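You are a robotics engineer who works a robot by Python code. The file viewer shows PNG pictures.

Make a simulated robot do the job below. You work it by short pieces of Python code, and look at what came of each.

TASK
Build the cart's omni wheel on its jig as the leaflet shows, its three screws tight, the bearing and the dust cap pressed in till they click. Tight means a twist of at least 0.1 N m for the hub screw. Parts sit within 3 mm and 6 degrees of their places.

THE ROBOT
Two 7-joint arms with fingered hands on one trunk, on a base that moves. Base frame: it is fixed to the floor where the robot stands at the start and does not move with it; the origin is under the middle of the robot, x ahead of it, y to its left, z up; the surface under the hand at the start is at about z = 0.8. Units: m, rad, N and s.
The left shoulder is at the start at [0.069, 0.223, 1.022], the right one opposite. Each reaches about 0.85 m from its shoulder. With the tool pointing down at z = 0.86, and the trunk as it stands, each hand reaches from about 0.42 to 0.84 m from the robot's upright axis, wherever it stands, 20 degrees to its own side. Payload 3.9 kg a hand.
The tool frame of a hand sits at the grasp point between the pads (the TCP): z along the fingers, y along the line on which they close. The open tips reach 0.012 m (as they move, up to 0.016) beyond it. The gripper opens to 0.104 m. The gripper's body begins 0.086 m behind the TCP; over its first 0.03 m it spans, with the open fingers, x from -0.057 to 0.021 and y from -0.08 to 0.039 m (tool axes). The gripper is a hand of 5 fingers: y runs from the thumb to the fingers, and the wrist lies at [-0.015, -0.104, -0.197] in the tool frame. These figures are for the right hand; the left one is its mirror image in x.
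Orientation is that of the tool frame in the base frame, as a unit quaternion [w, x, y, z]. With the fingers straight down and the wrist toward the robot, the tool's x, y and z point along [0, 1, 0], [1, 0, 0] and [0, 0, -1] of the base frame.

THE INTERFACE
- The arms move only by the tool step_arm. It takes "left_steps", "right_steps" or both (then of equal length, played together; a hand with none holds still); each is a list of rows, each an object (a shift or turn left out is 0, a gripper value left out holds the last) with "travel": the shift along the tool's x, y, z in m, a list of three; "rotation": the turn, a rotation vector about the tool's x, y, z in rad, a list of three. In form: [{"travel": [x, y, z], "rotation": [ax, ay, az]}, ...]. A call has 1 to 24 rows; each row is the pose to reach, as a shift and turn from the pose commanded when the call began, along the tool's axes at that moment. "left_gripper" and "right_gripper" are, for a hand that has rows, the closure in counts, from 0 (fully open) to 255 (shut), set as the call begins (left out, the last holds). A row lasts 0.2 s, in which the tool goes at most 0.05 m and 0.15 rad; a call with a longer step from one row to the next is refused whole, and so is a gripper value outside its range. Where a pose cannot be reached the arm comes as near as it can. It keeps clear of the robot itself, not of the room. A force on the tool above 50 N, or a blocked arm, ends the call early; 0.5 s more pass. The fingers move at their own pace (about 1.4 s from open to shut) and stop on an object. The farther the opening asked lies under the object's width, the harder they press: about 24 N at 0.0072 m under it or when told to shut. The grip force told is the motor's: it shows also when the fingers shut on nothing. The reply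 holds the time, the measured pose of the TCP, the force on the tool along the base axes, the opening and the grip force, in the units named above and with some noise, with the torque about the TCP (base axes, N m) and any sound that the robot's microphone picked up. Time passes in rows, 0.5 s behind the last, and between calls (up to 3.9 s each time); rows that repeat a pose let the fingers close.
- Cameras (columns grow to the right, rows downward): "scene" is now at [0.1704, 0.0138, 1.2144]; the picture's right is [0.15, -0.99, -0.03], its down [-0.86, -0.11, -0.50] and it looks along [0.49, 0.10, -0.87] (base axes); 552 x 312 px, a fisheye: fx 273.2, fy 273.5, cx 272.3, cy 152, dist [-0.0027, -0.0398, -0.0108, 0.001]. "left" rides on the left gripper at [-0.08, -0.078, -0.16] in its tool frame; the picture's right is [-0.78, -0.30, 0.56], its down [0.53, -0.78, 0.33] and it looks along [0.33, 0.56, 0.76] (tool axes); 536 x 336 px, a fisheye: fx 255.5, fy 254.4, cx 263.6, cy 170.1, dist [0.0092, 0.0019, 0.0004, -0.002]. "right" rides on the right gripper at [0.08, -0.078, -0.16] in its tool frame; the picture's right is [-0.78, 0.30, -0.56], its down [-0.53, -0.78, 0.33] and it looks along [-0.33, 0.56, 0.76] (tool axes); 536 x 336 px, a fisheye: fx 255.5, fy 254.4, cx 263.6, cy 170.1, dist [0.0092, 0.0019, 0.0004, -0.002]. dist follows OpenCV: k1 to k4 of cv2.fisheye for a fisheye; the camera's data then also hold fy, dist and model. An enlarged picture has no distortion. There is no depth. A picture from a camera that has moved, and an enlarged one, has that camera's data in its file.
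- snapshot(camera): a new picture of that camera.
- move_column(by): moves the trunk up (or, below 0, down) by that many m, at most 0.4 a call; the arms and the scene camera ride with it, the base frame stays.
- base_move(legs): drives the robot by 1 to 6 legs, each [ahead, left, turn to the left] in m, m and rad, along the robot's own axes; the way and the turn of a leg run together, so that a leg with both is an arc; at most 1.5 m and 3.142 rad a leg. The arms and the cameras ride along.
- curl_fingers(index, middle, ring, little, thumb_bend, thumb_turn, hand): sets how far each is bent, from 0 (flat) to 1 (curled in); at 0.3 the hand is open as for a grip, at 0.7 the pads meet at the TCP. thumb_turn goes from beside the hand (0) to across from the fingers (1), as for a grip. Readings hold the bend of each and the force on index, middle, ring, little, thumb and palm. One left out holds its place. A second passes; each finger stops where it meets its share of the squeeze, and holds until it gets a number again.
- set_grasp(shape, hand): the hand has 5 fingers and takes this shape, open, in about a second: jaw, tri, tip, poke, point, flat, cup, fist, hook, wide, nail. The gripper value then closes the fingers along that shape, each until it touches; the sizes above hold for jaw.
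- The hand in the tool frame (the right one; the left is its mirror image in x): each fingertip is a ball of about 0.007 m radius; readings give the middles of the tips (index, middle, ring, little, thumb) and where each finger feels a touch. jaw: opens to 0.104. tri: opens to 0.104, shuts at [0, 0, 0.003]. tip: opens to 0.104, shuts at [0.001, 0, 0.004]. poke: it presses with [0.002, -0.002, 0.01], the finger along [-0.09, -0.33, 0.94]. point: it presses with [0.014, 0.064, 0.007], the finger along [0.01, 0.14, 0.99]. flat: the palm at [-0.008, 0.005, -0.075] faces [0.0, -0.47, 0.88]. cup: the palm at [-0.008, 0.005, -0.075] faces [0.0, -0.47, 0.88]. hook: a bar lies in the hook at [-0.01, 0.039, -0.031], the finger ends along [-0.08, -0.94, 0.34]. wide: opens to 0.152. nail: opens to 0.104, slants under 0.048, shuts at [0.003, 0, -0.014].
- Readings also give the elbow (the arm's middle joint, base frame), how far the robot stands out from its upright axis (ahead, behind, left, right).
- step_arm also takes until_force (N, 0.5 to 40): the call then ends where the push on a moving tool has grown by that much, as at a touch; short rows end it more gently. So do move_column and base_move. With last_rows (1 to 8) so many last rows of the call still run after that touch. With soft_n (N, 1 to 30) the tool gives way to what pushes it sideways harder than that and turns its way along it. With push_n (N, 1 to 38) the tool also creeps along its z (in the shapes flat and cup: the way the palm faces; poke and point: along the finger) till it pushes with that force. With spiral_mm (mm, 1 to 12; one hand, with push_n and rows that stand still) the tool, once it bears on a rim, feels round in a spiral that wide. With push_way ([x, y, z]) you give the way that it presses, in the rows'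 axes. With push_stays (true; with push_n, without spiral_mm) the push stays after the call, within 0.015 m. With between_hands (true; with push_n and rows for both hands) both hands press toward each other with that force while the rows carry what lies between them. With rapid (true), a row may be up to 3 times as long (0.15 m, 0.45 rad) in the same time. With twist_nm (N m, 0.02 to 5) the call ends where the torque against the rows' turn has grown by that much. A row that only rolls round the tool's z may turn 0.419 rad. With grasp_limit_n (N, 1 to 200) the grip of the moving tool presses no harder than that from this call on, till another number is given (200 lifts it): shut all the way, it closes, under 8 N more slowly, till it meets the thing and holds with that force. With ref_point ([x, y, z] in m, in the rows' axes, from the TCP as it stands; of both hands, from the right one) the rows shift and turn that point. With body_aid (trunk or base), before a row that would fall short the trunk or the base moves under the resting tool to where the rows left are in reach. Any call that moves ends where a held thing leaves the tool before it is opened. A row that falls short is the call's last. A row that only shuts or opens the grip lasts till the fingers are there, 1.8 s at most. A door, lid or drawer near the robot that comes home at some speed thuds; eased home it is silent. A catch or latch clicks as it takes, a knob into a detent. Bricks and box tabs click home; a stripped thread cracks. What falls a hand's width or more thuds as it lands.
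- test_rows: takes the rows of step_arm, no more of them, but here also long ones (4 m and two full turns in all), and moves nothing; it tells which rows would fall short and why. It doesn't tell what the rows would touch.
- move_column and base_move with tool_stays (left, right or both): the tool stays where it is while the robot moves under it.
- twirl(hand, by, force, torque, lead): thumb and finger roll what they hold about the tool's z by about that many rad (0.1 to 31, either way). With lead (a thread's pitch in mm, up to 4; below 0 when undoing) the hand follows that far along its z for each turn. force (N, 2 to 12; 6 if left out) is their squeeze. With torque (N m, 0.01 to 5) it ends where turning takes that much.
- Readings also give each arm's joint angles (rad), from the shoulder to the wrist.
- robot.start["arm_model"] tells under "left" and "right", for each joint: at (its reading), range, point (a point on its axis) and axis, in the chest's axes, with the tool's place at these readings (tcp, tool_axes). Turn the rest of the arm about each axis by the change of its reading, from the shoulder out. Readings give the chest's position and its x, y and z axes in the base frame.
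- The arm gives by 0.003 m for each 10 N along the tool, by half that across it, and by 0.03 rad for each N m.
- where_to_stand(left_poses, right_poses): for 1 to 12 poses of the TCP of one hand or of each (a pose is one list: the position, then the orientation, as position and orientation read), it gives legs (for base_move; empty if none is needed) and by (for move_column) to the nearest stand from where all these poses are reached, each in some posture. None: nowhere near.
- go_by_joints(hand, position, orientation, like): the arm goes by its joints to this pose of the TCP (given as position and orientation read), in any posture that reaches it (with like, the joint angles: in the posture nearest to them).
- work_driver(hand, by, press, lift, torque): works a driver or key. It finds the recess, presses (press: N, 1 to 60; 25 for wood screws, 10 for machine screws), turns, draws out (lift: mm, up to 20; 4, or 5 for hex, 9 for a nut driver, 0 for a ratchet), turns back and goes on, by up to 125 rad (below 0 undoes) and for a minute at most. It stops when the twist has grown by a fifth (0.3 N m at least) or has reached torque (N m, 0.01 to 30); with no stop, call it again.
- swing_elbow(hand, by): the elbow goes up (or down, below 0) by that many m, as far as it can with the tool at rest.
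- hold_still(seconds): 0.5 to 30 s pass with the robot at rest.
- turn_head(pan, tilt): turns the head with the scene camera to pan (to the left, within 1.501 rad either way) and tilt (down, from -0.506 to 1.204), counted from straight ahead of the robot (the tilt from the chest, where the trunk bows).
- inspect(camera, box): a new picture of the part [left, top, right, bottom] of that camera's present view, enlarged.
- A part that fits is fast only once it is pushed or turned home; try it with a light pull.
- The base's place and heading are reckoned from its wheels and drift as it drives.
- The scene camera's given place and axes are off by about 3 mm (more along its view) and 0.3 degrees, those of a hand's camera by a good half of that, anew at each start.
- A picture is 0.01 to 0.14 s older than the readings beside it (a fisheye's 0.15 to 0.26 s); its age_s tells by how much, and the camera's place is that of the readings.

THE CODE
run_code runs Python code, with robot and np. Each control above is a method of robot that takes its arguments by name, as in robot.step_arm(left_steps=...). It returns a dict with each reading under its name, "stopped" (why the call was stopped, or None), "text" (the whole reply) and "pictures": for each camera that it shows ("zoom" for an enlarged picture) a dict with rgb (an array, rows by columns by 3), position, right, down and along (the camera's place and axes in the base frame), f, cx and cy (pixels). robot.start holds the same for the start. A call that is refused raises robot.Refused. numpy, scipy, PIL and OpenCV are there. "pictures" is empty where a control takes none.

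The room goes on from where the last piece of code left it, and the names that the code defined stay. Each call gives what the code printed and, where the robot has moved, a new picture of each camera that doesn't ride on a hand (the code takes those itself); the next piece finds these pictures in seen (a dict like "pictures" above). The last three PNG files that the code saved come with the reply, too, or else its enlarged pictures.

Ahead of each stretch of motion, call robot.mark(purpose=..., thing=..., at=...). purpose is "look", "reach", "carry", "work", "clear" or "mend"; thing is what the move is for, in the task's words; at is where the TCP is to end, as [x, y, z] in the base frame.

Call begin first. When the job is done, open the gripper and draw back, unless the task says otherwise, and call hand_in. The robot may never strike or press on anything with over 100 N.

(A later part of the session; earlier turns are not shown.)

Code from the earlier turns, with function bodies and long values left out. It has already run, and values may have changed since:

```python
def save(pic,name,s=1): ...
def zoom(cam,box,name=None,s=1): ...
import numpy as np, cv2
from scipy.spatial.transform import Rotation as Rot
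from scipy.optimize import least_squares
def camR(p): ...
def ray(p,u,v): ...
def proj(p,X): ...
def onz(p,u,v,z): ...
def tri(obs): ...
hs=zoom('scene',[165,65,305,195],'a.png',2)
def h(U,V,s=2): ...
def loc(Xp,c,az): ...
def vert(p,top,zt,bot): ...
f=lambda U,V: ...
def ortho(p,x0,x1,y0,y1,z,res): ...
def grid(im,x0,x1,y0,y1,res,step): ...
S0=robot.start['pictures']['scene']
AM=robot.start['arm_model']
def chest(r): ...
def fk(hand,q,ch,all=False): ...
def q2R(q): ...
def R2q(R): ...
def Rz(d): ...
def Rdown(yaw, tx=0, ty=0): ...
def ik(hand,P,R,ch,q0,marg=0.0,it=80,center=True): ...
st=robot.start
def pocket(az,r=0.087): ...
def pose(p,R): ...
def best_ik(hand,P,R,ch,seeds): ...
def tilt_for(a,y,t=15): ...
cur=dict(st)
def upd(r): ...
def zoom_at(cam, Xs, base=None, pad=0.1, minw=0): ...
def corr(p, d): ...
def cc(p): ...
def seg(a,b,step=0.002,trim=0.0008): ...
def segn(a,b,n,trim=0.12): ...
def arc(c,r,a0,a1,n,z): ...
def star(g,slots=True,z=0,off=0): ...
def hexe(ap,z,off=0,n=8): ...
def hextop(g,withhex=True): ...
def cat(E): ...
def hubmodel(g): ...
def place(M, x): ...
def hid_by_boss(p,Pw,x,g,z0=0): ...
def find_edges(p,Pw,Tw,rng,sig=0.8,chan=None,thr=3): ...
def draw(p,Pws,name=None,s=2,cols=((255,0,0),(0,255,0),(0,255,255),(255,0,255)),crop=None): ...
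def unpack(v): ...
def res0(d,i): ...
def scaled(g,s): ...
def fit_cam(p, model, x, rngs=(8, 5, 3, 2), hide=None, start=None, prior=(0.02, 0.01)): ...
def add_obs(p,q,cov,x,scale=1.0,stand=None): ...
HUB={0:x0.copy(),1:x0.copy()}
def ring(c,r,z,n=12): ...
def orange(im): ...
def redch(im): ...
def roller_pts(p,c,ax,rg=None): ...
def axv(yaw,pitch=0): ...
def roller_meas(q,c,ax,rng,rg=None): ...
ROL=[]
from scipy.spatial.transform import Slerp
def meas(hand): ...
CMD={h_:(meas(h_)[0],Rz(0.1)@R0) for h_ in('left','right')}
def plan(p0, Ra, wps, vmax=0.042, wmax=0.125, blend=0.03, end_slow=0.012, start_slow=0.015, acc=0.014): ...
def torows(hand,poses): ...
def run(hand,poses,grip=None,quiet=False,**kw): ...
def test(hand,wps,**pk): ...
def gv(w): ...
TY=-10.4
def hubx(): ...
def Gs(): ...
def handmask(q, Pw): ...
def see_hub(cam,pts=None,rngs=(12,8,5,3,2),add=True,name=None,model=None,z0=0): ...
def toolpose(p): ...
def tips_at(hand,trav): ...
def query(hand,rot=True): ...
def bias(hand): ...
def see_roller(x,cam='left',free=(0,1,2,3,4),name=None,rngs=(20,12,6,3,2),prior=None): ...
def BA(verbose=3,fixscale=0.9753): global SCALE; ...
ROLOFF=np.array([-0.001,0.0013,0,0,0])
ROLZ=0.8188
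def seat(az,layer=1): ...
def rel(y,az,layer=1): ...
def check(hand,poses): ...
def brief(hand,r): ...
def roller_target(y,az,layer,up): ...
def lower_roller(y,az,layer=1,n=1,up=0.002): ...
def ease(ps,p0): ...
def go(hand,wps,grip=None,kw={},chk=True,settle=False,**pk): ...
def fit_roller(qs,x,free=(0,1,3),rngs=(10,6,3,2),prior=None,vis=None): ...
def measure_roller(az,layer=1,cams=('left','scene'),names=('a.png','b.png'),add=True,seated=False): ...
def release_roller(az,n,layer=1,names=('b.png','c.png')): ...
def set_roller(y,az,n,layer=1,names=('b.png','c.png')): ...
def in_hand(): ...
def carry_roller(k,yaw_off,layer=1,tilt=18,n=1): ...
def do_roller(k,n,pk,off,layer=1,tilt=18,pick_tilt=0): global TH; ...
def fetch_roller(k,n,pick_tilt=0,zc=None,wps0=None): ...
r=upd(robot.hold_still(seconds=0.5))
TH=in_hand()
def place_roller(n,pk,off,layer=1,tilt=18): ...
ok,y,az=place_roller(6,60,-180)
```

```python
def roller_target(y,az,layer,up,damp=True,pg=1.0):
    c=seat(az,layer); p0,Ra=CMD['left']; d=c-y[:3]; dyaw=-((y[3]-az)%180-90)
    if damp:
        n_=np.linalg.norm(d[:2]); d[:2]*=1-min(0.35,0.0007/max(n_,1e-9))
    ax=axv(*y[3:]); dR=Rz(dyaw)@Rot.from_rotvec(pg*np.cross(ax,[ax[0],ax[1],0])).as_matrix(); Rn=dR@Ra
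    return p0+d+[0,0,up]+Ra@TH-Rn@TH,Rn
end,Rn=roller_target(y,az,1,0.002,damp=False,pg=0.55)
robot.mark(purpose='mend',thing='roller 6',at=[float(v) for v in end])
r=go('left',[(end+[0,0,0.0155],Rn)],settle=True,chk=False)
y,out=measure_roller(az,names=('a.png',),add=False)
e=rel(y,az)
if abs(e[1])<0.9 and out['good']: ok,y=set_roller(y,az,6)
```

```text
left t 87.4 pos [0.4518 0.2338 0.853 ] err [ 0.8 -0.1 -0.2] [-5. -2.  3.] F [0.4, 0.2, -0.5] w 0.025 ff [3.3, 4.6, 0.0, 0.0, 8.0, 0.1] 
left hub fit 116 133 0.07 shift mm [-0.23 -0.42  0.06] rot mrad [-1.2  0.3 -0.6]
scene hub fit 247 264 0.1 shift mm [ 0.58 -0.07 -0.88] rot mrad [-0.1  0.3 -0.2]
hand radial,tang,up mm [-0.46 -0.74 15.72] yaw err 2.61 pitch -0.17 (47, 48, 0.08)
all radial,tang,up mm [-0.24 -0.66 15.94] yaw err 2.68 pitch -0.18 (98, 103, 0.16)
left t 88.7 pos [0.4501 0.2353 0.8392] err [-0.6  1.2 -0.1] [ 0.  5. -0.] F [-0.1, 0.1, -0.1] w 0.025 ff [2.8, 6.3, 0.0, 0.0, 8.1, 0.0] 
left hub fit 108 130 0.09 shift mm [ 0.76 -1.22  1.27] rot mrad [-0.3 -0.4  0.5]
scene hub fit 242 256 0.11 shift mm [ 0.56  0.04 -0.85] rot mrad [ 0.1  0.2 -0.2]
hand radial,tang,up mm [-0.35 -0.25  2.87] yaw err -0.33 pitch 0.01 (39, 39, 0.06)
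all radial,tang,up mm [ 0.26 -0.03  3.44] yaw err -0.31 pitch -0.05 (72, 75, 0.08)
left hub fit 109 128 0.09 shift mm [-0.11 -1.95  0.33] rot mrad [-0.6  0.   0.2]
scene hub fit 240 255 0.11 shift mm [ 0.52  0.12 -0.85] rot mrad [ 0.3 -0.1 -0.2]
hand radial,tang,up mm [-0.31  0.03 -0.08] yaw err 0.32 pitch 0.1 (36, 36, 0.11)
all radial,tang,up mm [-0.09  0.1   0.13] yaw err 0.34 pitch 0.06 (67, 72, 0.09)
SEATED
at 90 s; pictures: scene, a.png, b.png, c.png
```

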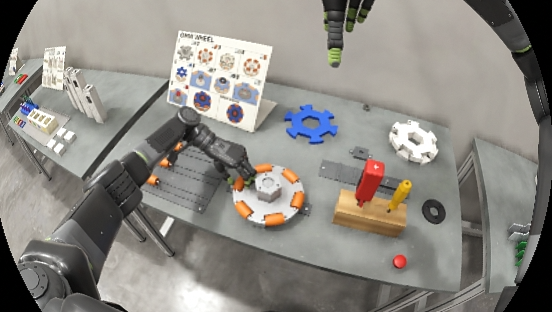

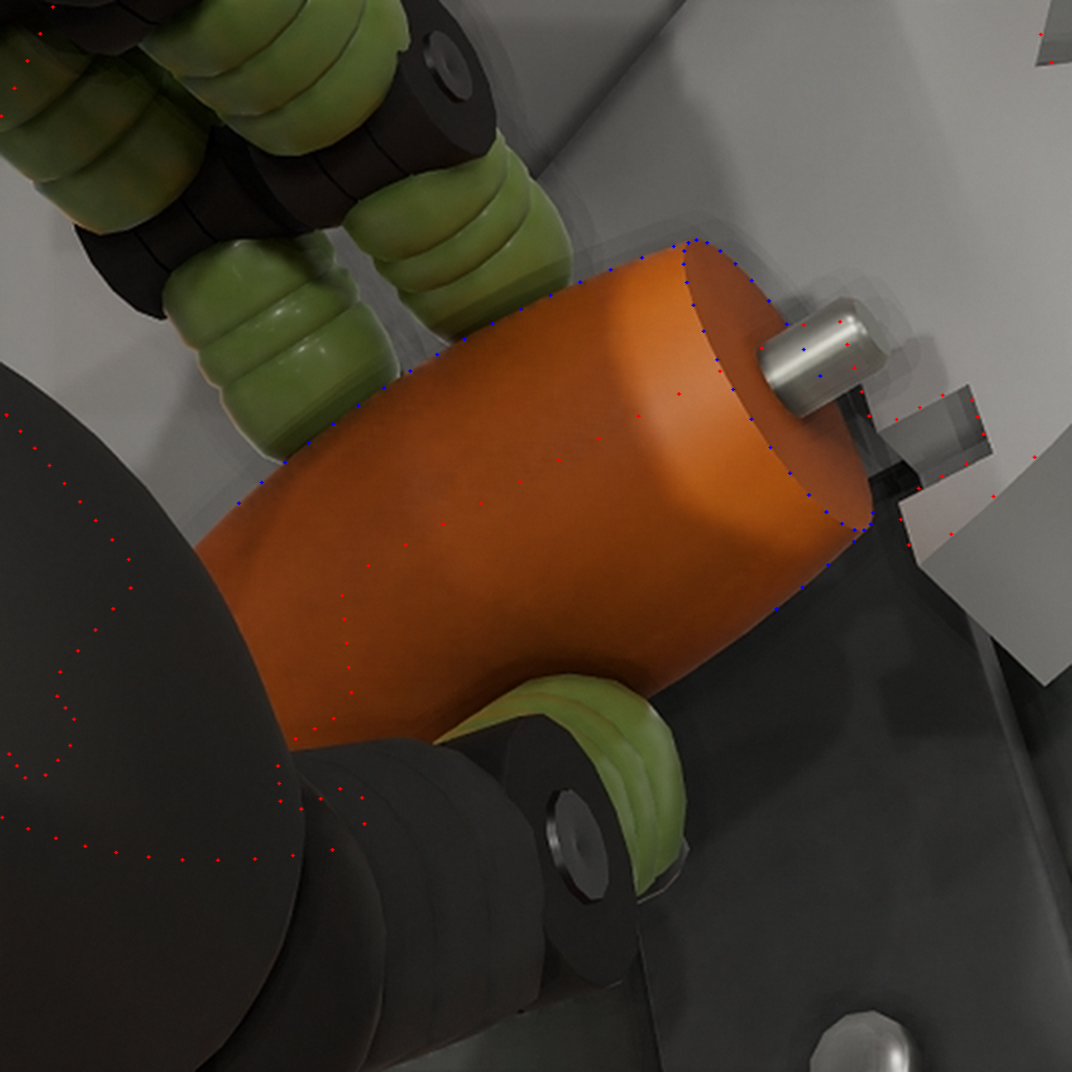

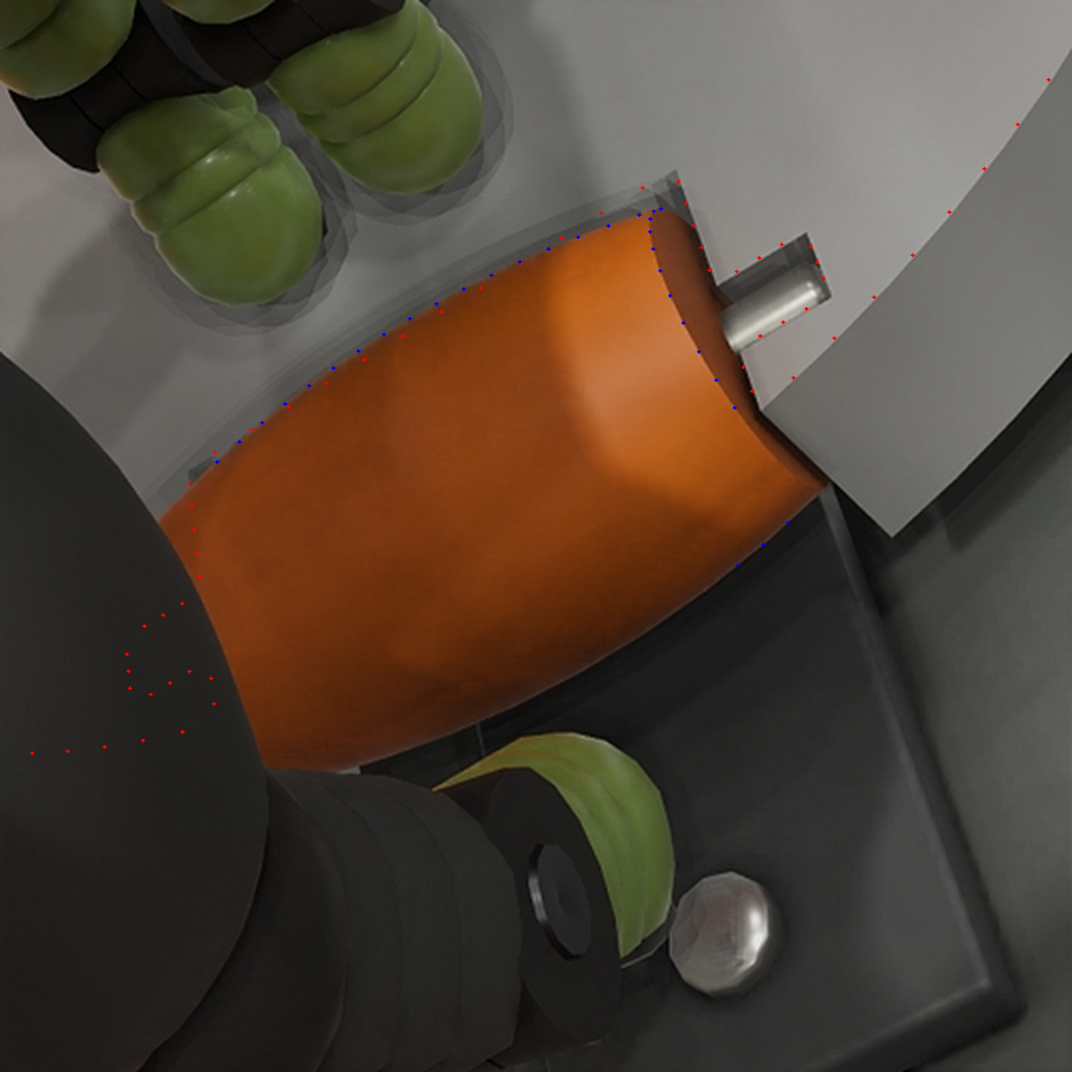

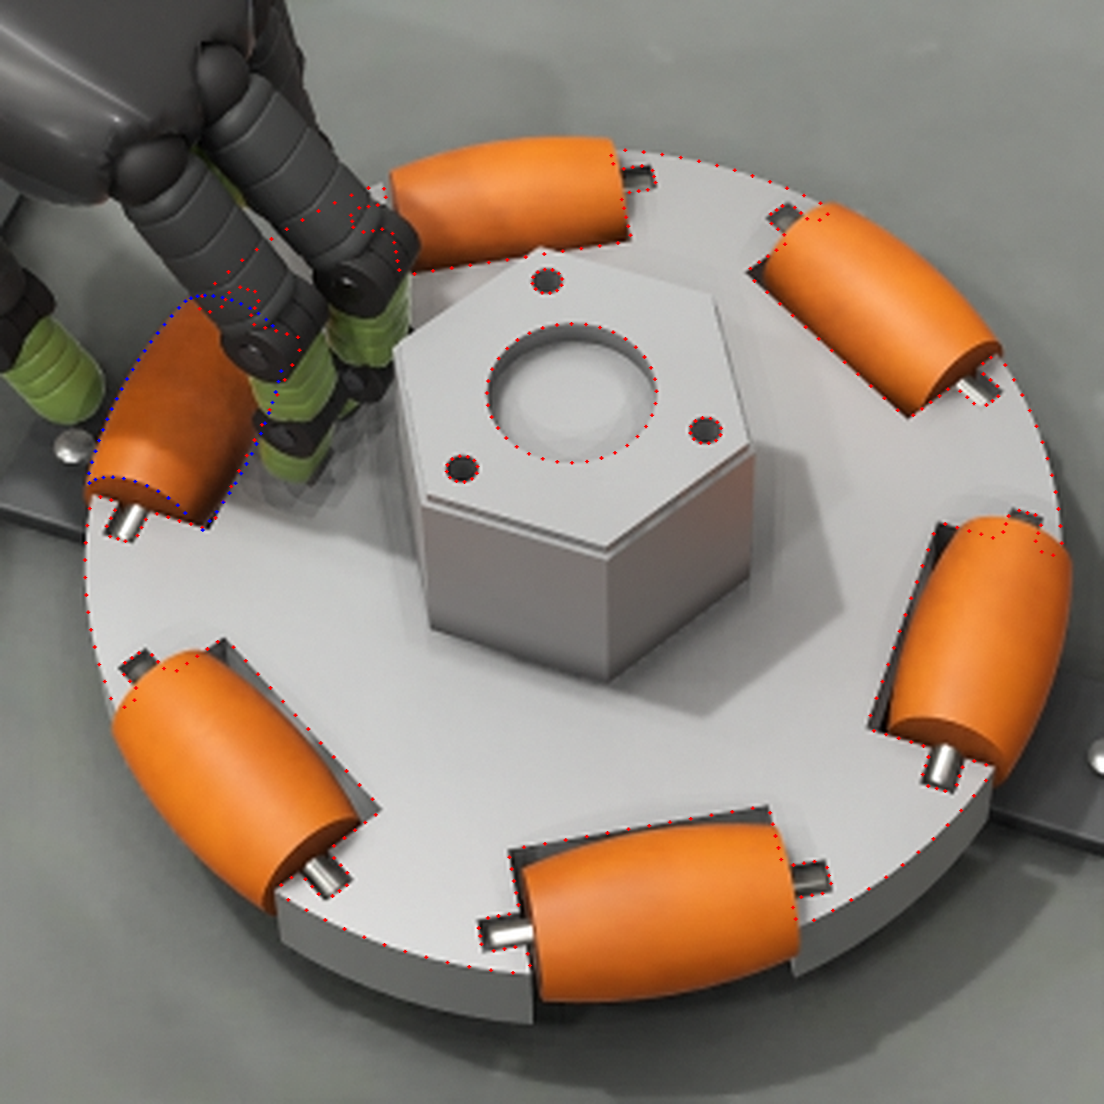

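```python
BA()
wz=zoom_at('scene',ring([0.745,-0.35],0.115,0.82)); save(wz,'a.png',2)
bz=zoom_at('scene',ring([0.77,0.05],0.115,0.81)); save(bz,'b.png',2)
dz=zoom_at('scene',np.array([[0.36,-0.03,0.8],[0.36,-0.25,0.8],[0.56,-0.3,0.8],[0.43,-0.1,1.03],[0.58,-0.1,0.8]])); save(dz,'c.png',2)
```

```text
hub [ 0.4339  0.1506  0.8339 19.7726] sd [0.3 0.3 0.7]
scene [ 5.55 -1.45 -3.41 -1.07 -2.18  3.85] [0.88 1.03 1.16 0.79 0.81 0.88]
left [-2.89  0.74 -2.18  0.21  0.27 -0.59] [0.6  0.45 0.79 0.47 0.38 0.59]
right [ 1.47  0.5   2.74  0.95  1.47 -0.91] [1.05 0.97 1.15 0.77 0.75 0.85]
at 90 s; pictures: a.png, b.png, c.png
```

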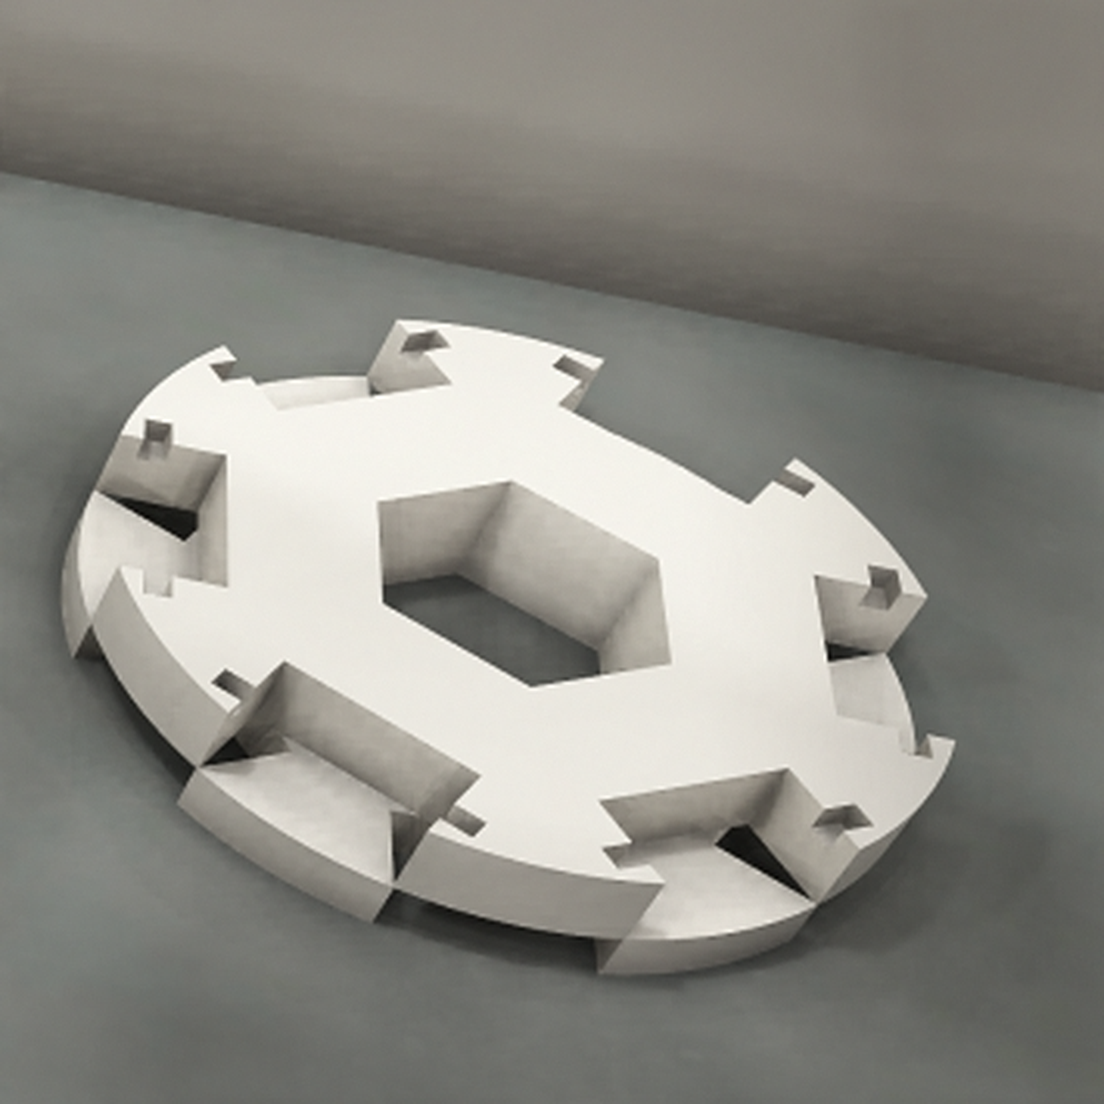

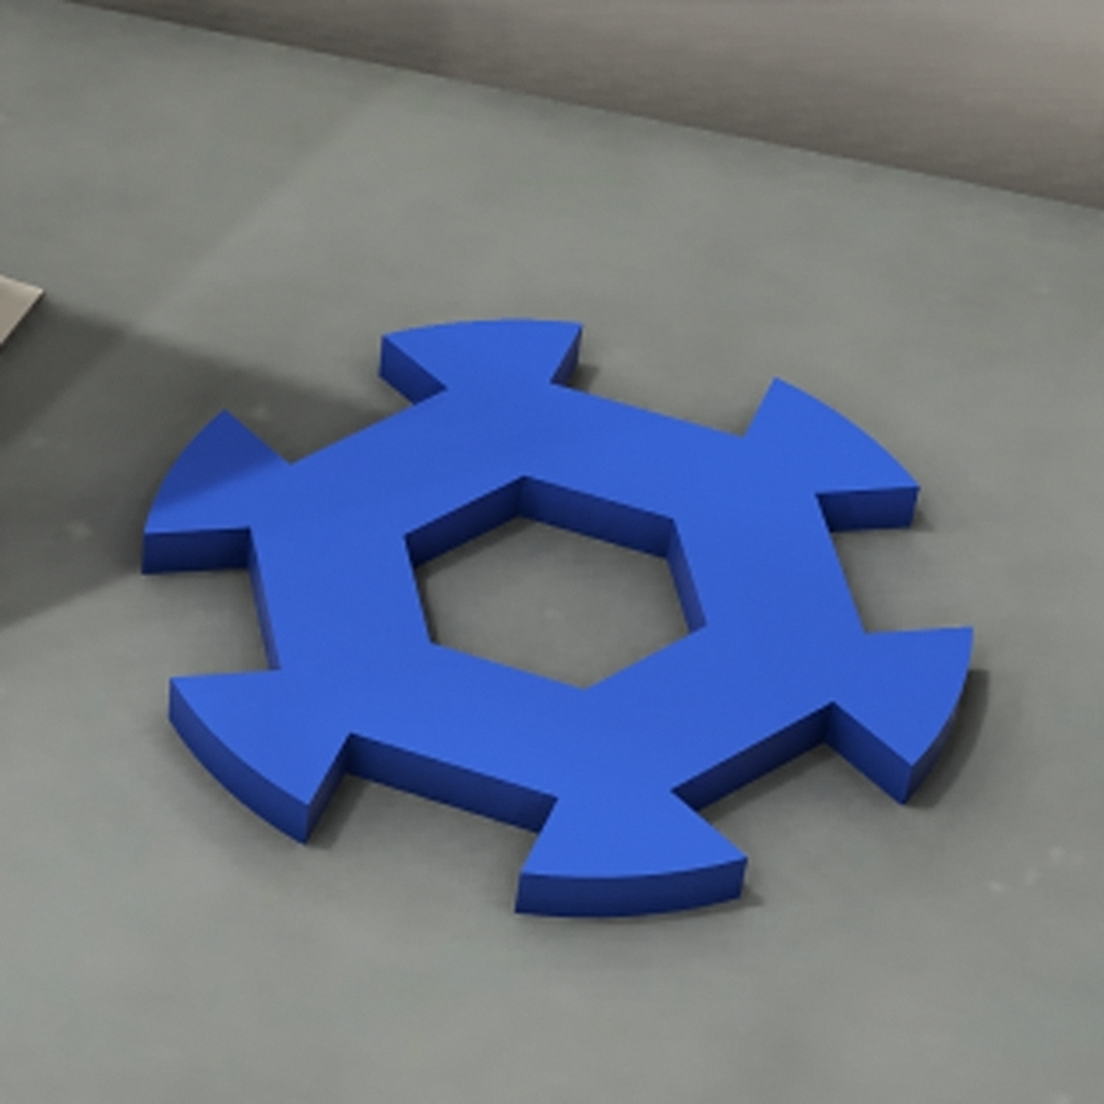

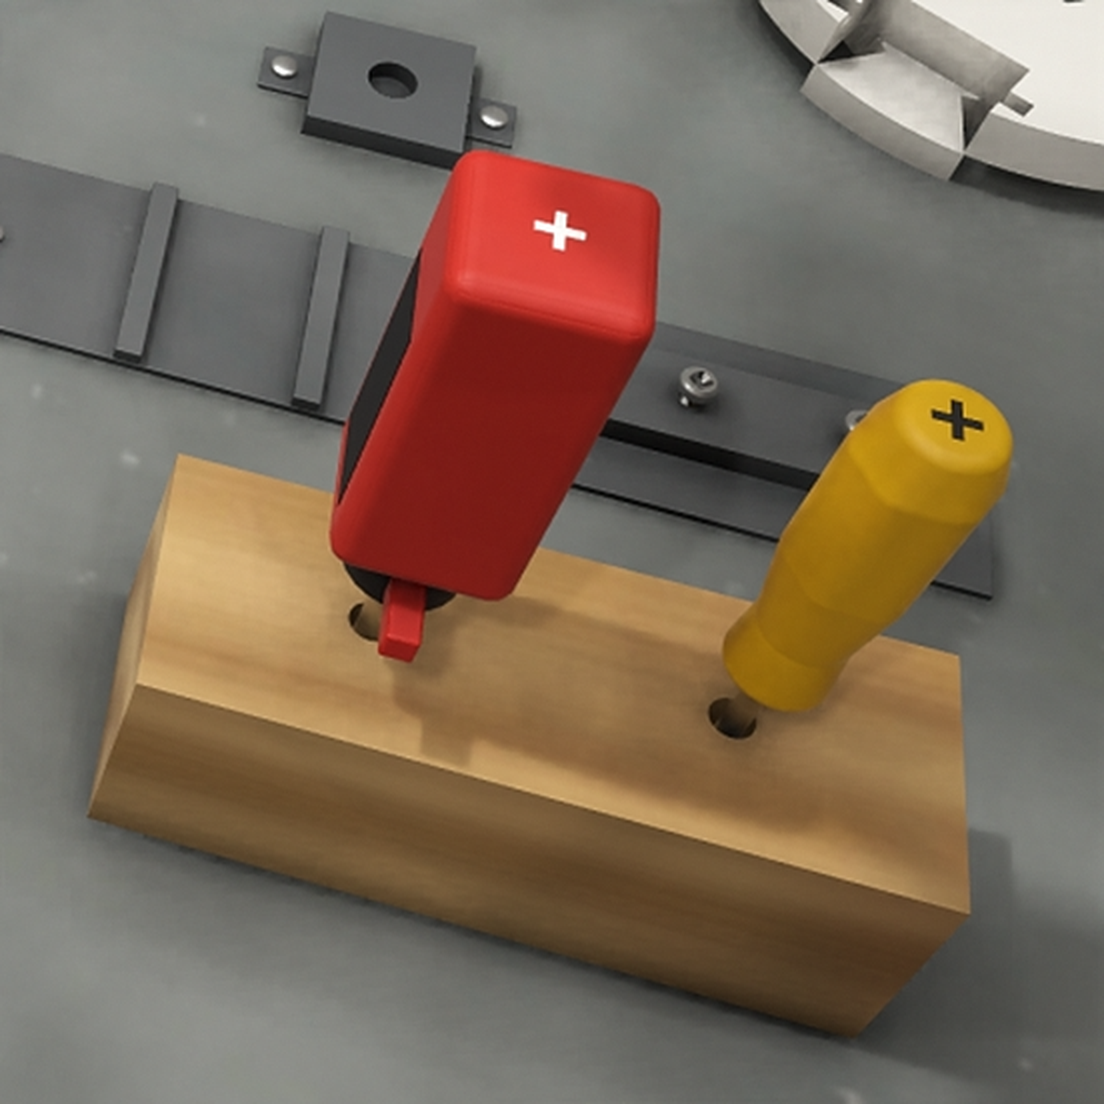

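```python
def fit_obj(qs,M,x,free=(0,1,2,3),rngs=(14,8,5,3,2),hide=None,prior=None,chan=None):
    x=np.array(x,float); xi=x.copy(); free=list(free)
    for rng in rngs:
        Pw,Tw=place(M,x); ms=[]
        for q in qs:
            e,n,ok=find_edges(q,Pw,Tw,rng,sig=0.8 if rng<6 else 1.5,chan=chan)
            if hide is not None: ok&=~hide(q,Pw)
            ms.append((e,n,ok))
        def f(v):
            y=x.copy(); y[free]=v; Pw,_=place(M,y)
            out=[((proj(q,Pw)-e)*n).sum(1)[ok] for q,(e,n,ok) in zip(qs,ms)]
            if prior is not None: out.append(0.3*(y-xi)/np.array(prior))
            return np.concatenate(out)
        s=least_squares(f,x[free],loss='cauchy',f_scale=max(0.3,rng/5),x_scale=np.array([1e-3]*3+[1,0.01,0.01])[free]); x[free]=s.x
    return x,int((np.abs(s.fun)<0.7).sum()),len(s.fun),round(float(np.median(np.abs(s.fun))),2)
q=cc(wz); ZW=0.8365
hx=np.array([onz(q,*h(*uv),ZW) for uv in[(378,502),(510,481),(658,558),(671,664),(530,687),(384,603)]]); c=hx.mean(0); print('white',c,np.linalg.norm(hx-c,axis=1),np.degrees(np.arctan2(*(hx-c)[:,[1,0]].T)))
yaw=np.degrees(np.arctan2(*(hx-c)[1,[1,0]]))
APH=np.linalg.norm(hx-c,axis=1).mean()*np.cos(np.pi/6)
MW=cat(star(Gs(),off=30)+hexe(APH,0)); XW,a,b,m=fit_obj([q],MW,[*c,yaw],rngs=(6,4,3,2)); print(XW,a,b,m,APH)
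print('white thick',vert(q,(662,885),XW[2],(630,938)),vert(q,(510,481),XW[2],(458,574)))
draw(q,[place(MW,XW)[0]],'a.png')
q=cc(bz); ZB=0.8145
hx=np.array([onz(q,*h(*uv),ZB) for uv in[(405,535),(524,476),(674,520),(707,628),(586,689),(432,643)]]); c=hx.mean(0); print('blue',c,np.linalg.norm(hx-c,axis=1),np.degrees(np.arctan2(*(hx-c)[:,[1,0]].T)))
yaw=np.degrees(np.arctan2(*(hx-c)[1,[1,0]]))
MB=cat(star(Gs(),slots=False,off=30)+hexe(APH,0)); XB,a,b,m=fit_obj([q],MB,[*c,yaw],rngs=(6,4,3,2)); print(XB,a,b,m)
print('blue thick',vert(q,(747,858),XB[2],(741,897)),vert(q,(145,533),XB[2],(142,574)))
draw(q,[place(MB,XB)[0]],'b.png')
# hub hex size
q=cc(hs); xx=HUB[0]
print('boss top',[np.linalg.norm(onz(q,*h(*uv),xx[2]+0.046)[:2]-xx[:2]) for uv in [(486,538),(331,496),(621,446)]],'boss foot',[np.linalg.norm(onz(q,*h(*uv),xx[2])[:2]-xx[:2]) for uv in [(524,660),(377,619),(651,572)]])
dr=zoom_at('right',np.array([[0.36,-0.03,0.8],[0.36,-0.25,0.8],[0.56,-0.3,0.8],[0.43,-0.1,1.03],[0.58,-0.1,0.8]])); save(dr,'c.png',2)
```

```text
white [ 0.7251 -0.3367  0.8365] [0.0373 0.0371 0.0376 0.0375 0.0375 0.037 ] [  50.7439   -8.3666  -68.7676 -129.3484  170.7168  110.7909]
[ 0.7299 -0.3395  0.8323 -9.1648] 369 383 0.08 0.03233172225839149
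white thick [ -0.5808  -0.8271 -18.1422] [ -0.3218  -0.5656 -32.6437]
blue [0.762  0.0497 0.8145] [0.0375 0.0377 0.0374 0.0376 0.0372 0.0373] [  73.657    14.5987  -45.9345 -106.9278 -165.4297  134.3345]
[ 0.7652  0.0499  0.812  14.2441] 246 256 0.13
blue thick [ -0.0489  -0.431  -12.3213] [ -0.0259   0.2683 -13.0326]
boss top [np.float64(0.03628818329246341), np.float64(0.03600001118059317), np.float64(0.03587583889765359)] boss foot [np.float64(0.03701268925773192), np.float64(0.03725048294585725), np.float64(0.03693424354419587)]
at 90 s; pictures: a.png, b.png, c.png
```

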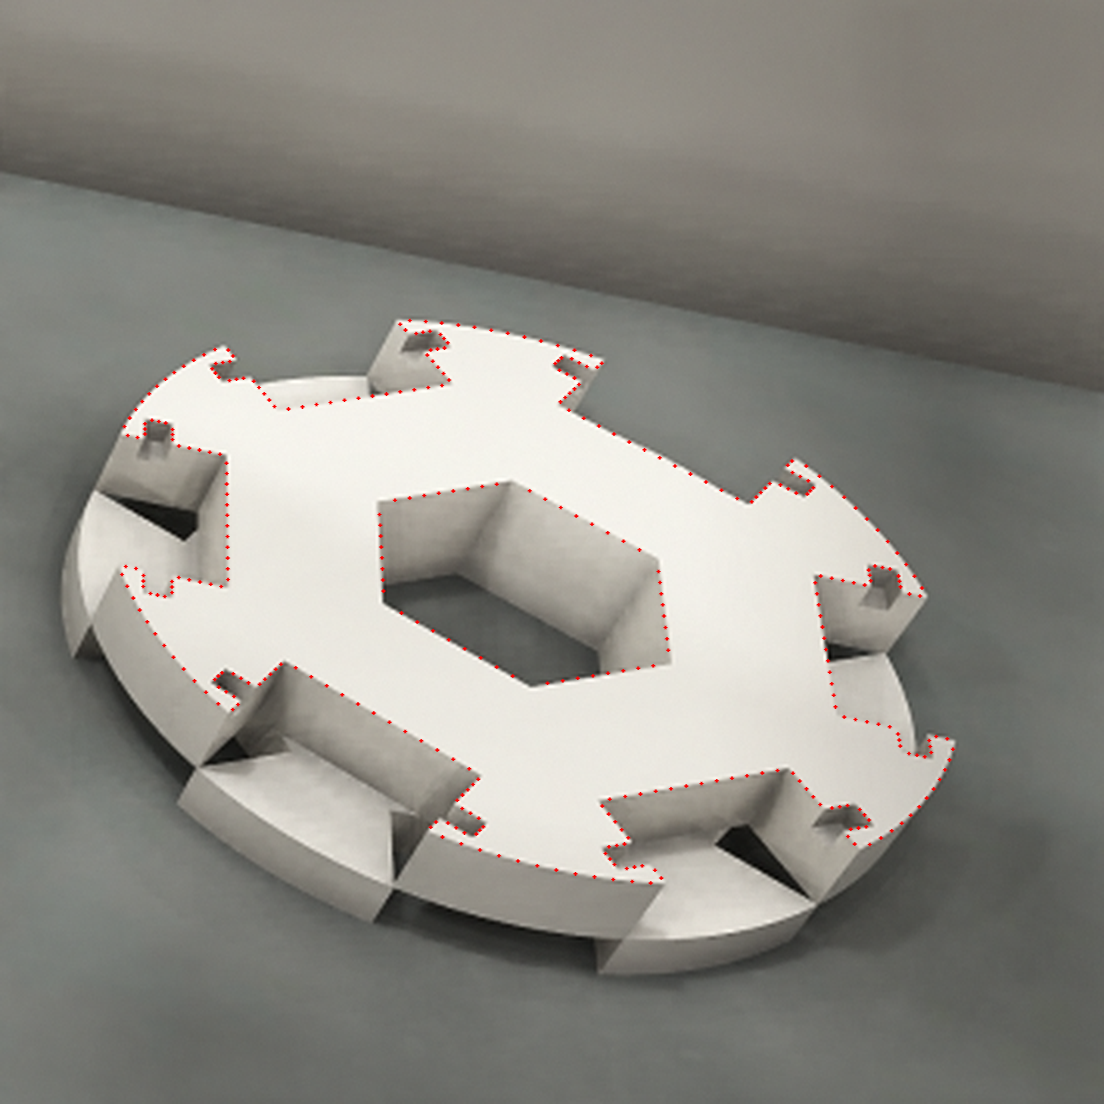

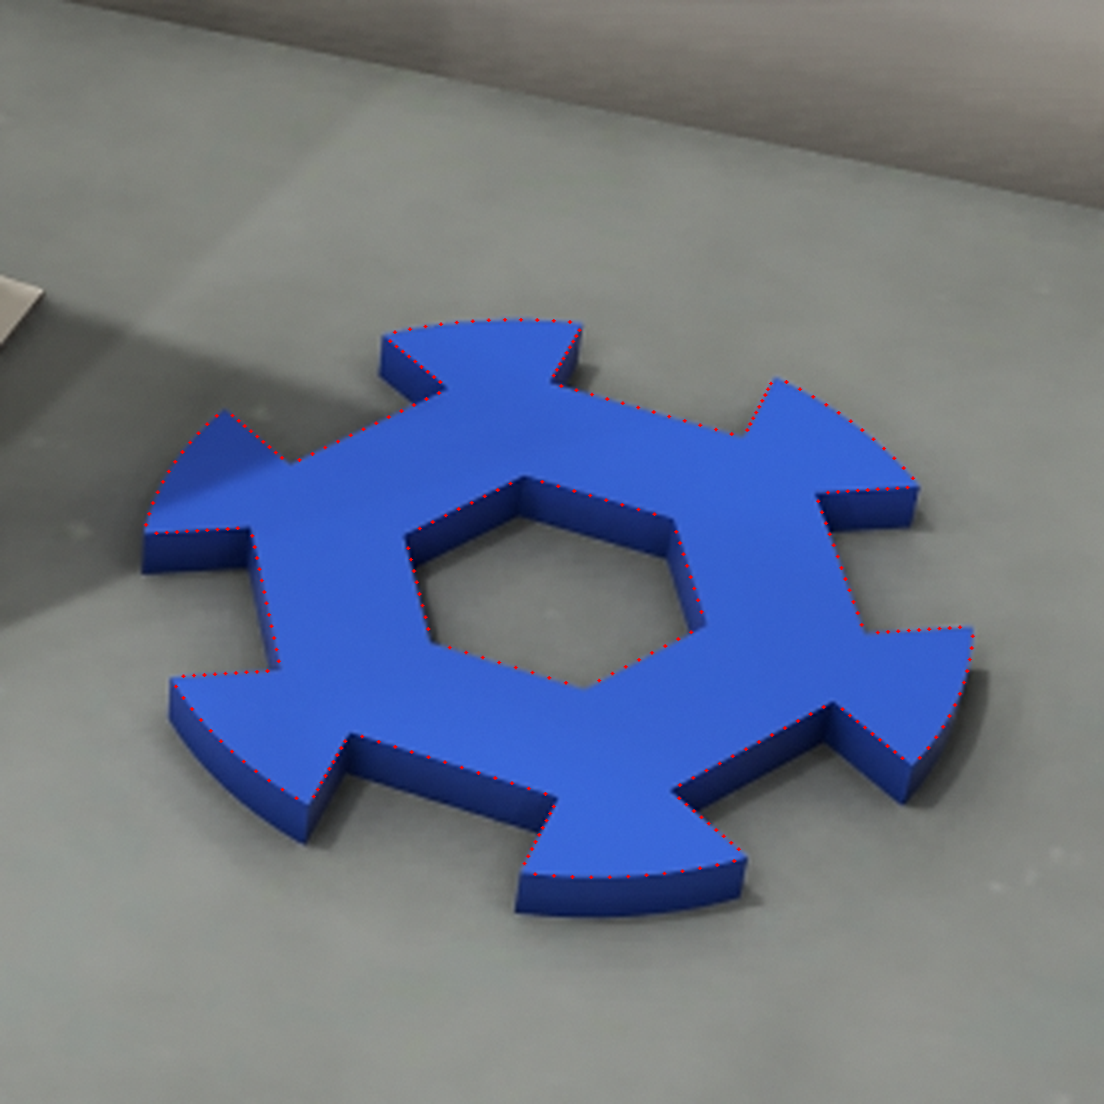

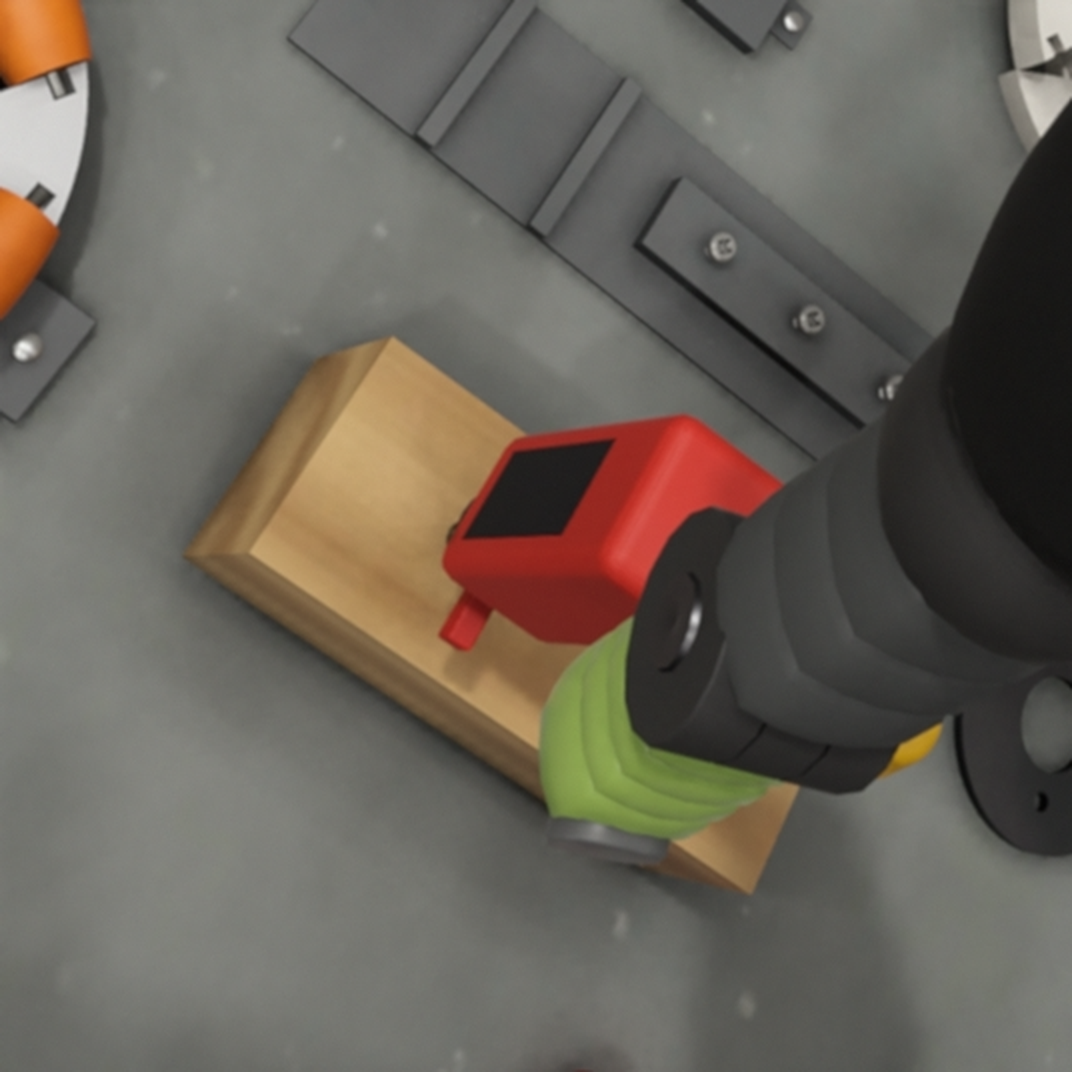

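```python
S0c=dict(S0); S0c['cam']='scene'; s0=cc(S0c); off0=np.r_[HUB[1][:2]-HUB[0][:2],0]; s0['position']=s0['position']+off0
q=cc(dz); qr=cc(dr)
print('red top',tri([(s0,*h(1213,207,3)),(q,*h(560,231))]))
print('yellow top',tri([(s0,*h(1375,320,3)),(q,*h(958,420))]))
print('block corners',[tri([(q,*h(*a)),(qr,*h(*b))]) for a,b in[((178,454),(392,338)),((137,685),(250,553)),((88,816),(186,552))]])
print('screw2',tri([(q,*h(700,383)),(qr,*h(811,319))]))
sn=robot.snapshot(camera='scene')['pictures']['scene']; sn['cam']='scene'
bez=zoom_at('scene',ring([0.89,-0.17],0.05,0.81)); save(bez,'a.png',2)
cz=zoom_at('scene',np.vstack([ring([0.445,-0.37],0.06,0.80)])); save(cz,'b.png',2)
kz=zoom_at('scene',np.vstack([ring([0.27,-0.235],0.05,0.80)])); save(kz,'c.png',2)
q=cc(wz); print('back edge',onz(q,*h(0,174),0.80),onz(q,*h(1103,392),0.80))
def chest_at(x,y,hd,ch=None):
    ch=ch or chest(cur); bx,by,bh=cur['robot x, y, heading']; R=Rz(hd-np.degrees(bh))
    return np.array([x,y,0])+R@(ch[0]-[bx,by,0]),R@ch[1]
qRs=[np.array(st['right_joint angles']),np.array([1.2,-0.75,1.4,1.9,-0.6,1.0,-0.8])]
print(AM['right']['range'])
for x_,y_,hd in[(0.06,0.0,0),(0.1,0.0,0),(0.1,-0.06,0),(0.06,-0.05,10),(0.12,0.04,0),(0.08,0,10)]:
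    ch=chest_at(x_,y_,hd)
    o=[best_ik('right',[XW[0],XW[1],0.81],Rdown(yw),ch,qRs)[0] for yw in(-39,21,81)]
    o2=[best_ik('right',[*hubx()[:2],z_],Rdown(yw),ch,qRs)[0] for yw in(-10,50,110) for z_ in(0.845,0.92)]
    print(x_,y_,hd,np.round(o,2),np.round(o2,2))
```

```text
red top (array([ 0.4052, -0.0905,  1.025 ]), [np.float64(0.5374310847487068), np.float64(0.5374310847488045)])
yellow top (array([ 0.3935, -0.1779,  0.9949]), [np.float64(0.777374913380022), np.float64(0.7773749133799013)])
block corners [(array([ 0.4517, -0.0462,  0.8655]), [np.float64(0.6309581552710528), np.float64(0.6309581552710226)]), (array([ 0.3826, -0.0355,  0.8642]), [np.float64(0.6914733155890561), np.float64(0.6914733155890912)]), (array([ 0.3844, -0.0361,  0.7921]), [np.float64(0.955901126226848), np.float64(0.9559011262268975)])]
screw2 (array([ 0.5381, -0.2067,  0.8125]), [np.float64(0.49674802150003133), np.float64(0.4967480214999147)])
back edge [ 0.9165 -0.2501  0.8   ] [ 0.8668 -0.5339  0.8   ]
[[-1.15192, 2.96706], [-0.40143, 2.56563], [-2.56563, 2.56563], [0.03491, 2.51327], [-2.86234, 2.86234], [-2.00713, 2.00713], [-3.00197, 3.00197]]
0.06 0.0 0 [ 0.39 -0.9  -1.08] [ 0.14  0.16  0.36  0.47 -0.09  0.  ]
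0.1 0.0 0 [ 0.61 -0.68 -0.71] [0.12 0.12 0.27 0.44 0.   0.01]
0.1 -0.06 0 [ 0.6  -0.31 -0.52] [ 0.    0.    0.27  0.29 -0.13 -0.02]
0.06 -0.05 10 [ 0.62 -0.37 -0.6 ] [ 0.15  0.17  0.34  0.49 -0.06  0.  ]
0.12 0.04 0 [ 0.57 -0.65 -0.67] [0.19 0.19 0.19 0.36 0.   0.01]
0.08 0 10 [ 0.57 -0.41 -0.56] [0.25 0.26 0.23 0.4  0.   0.  ]
at 90 s; pictures: a.png, b.png, c.png
```

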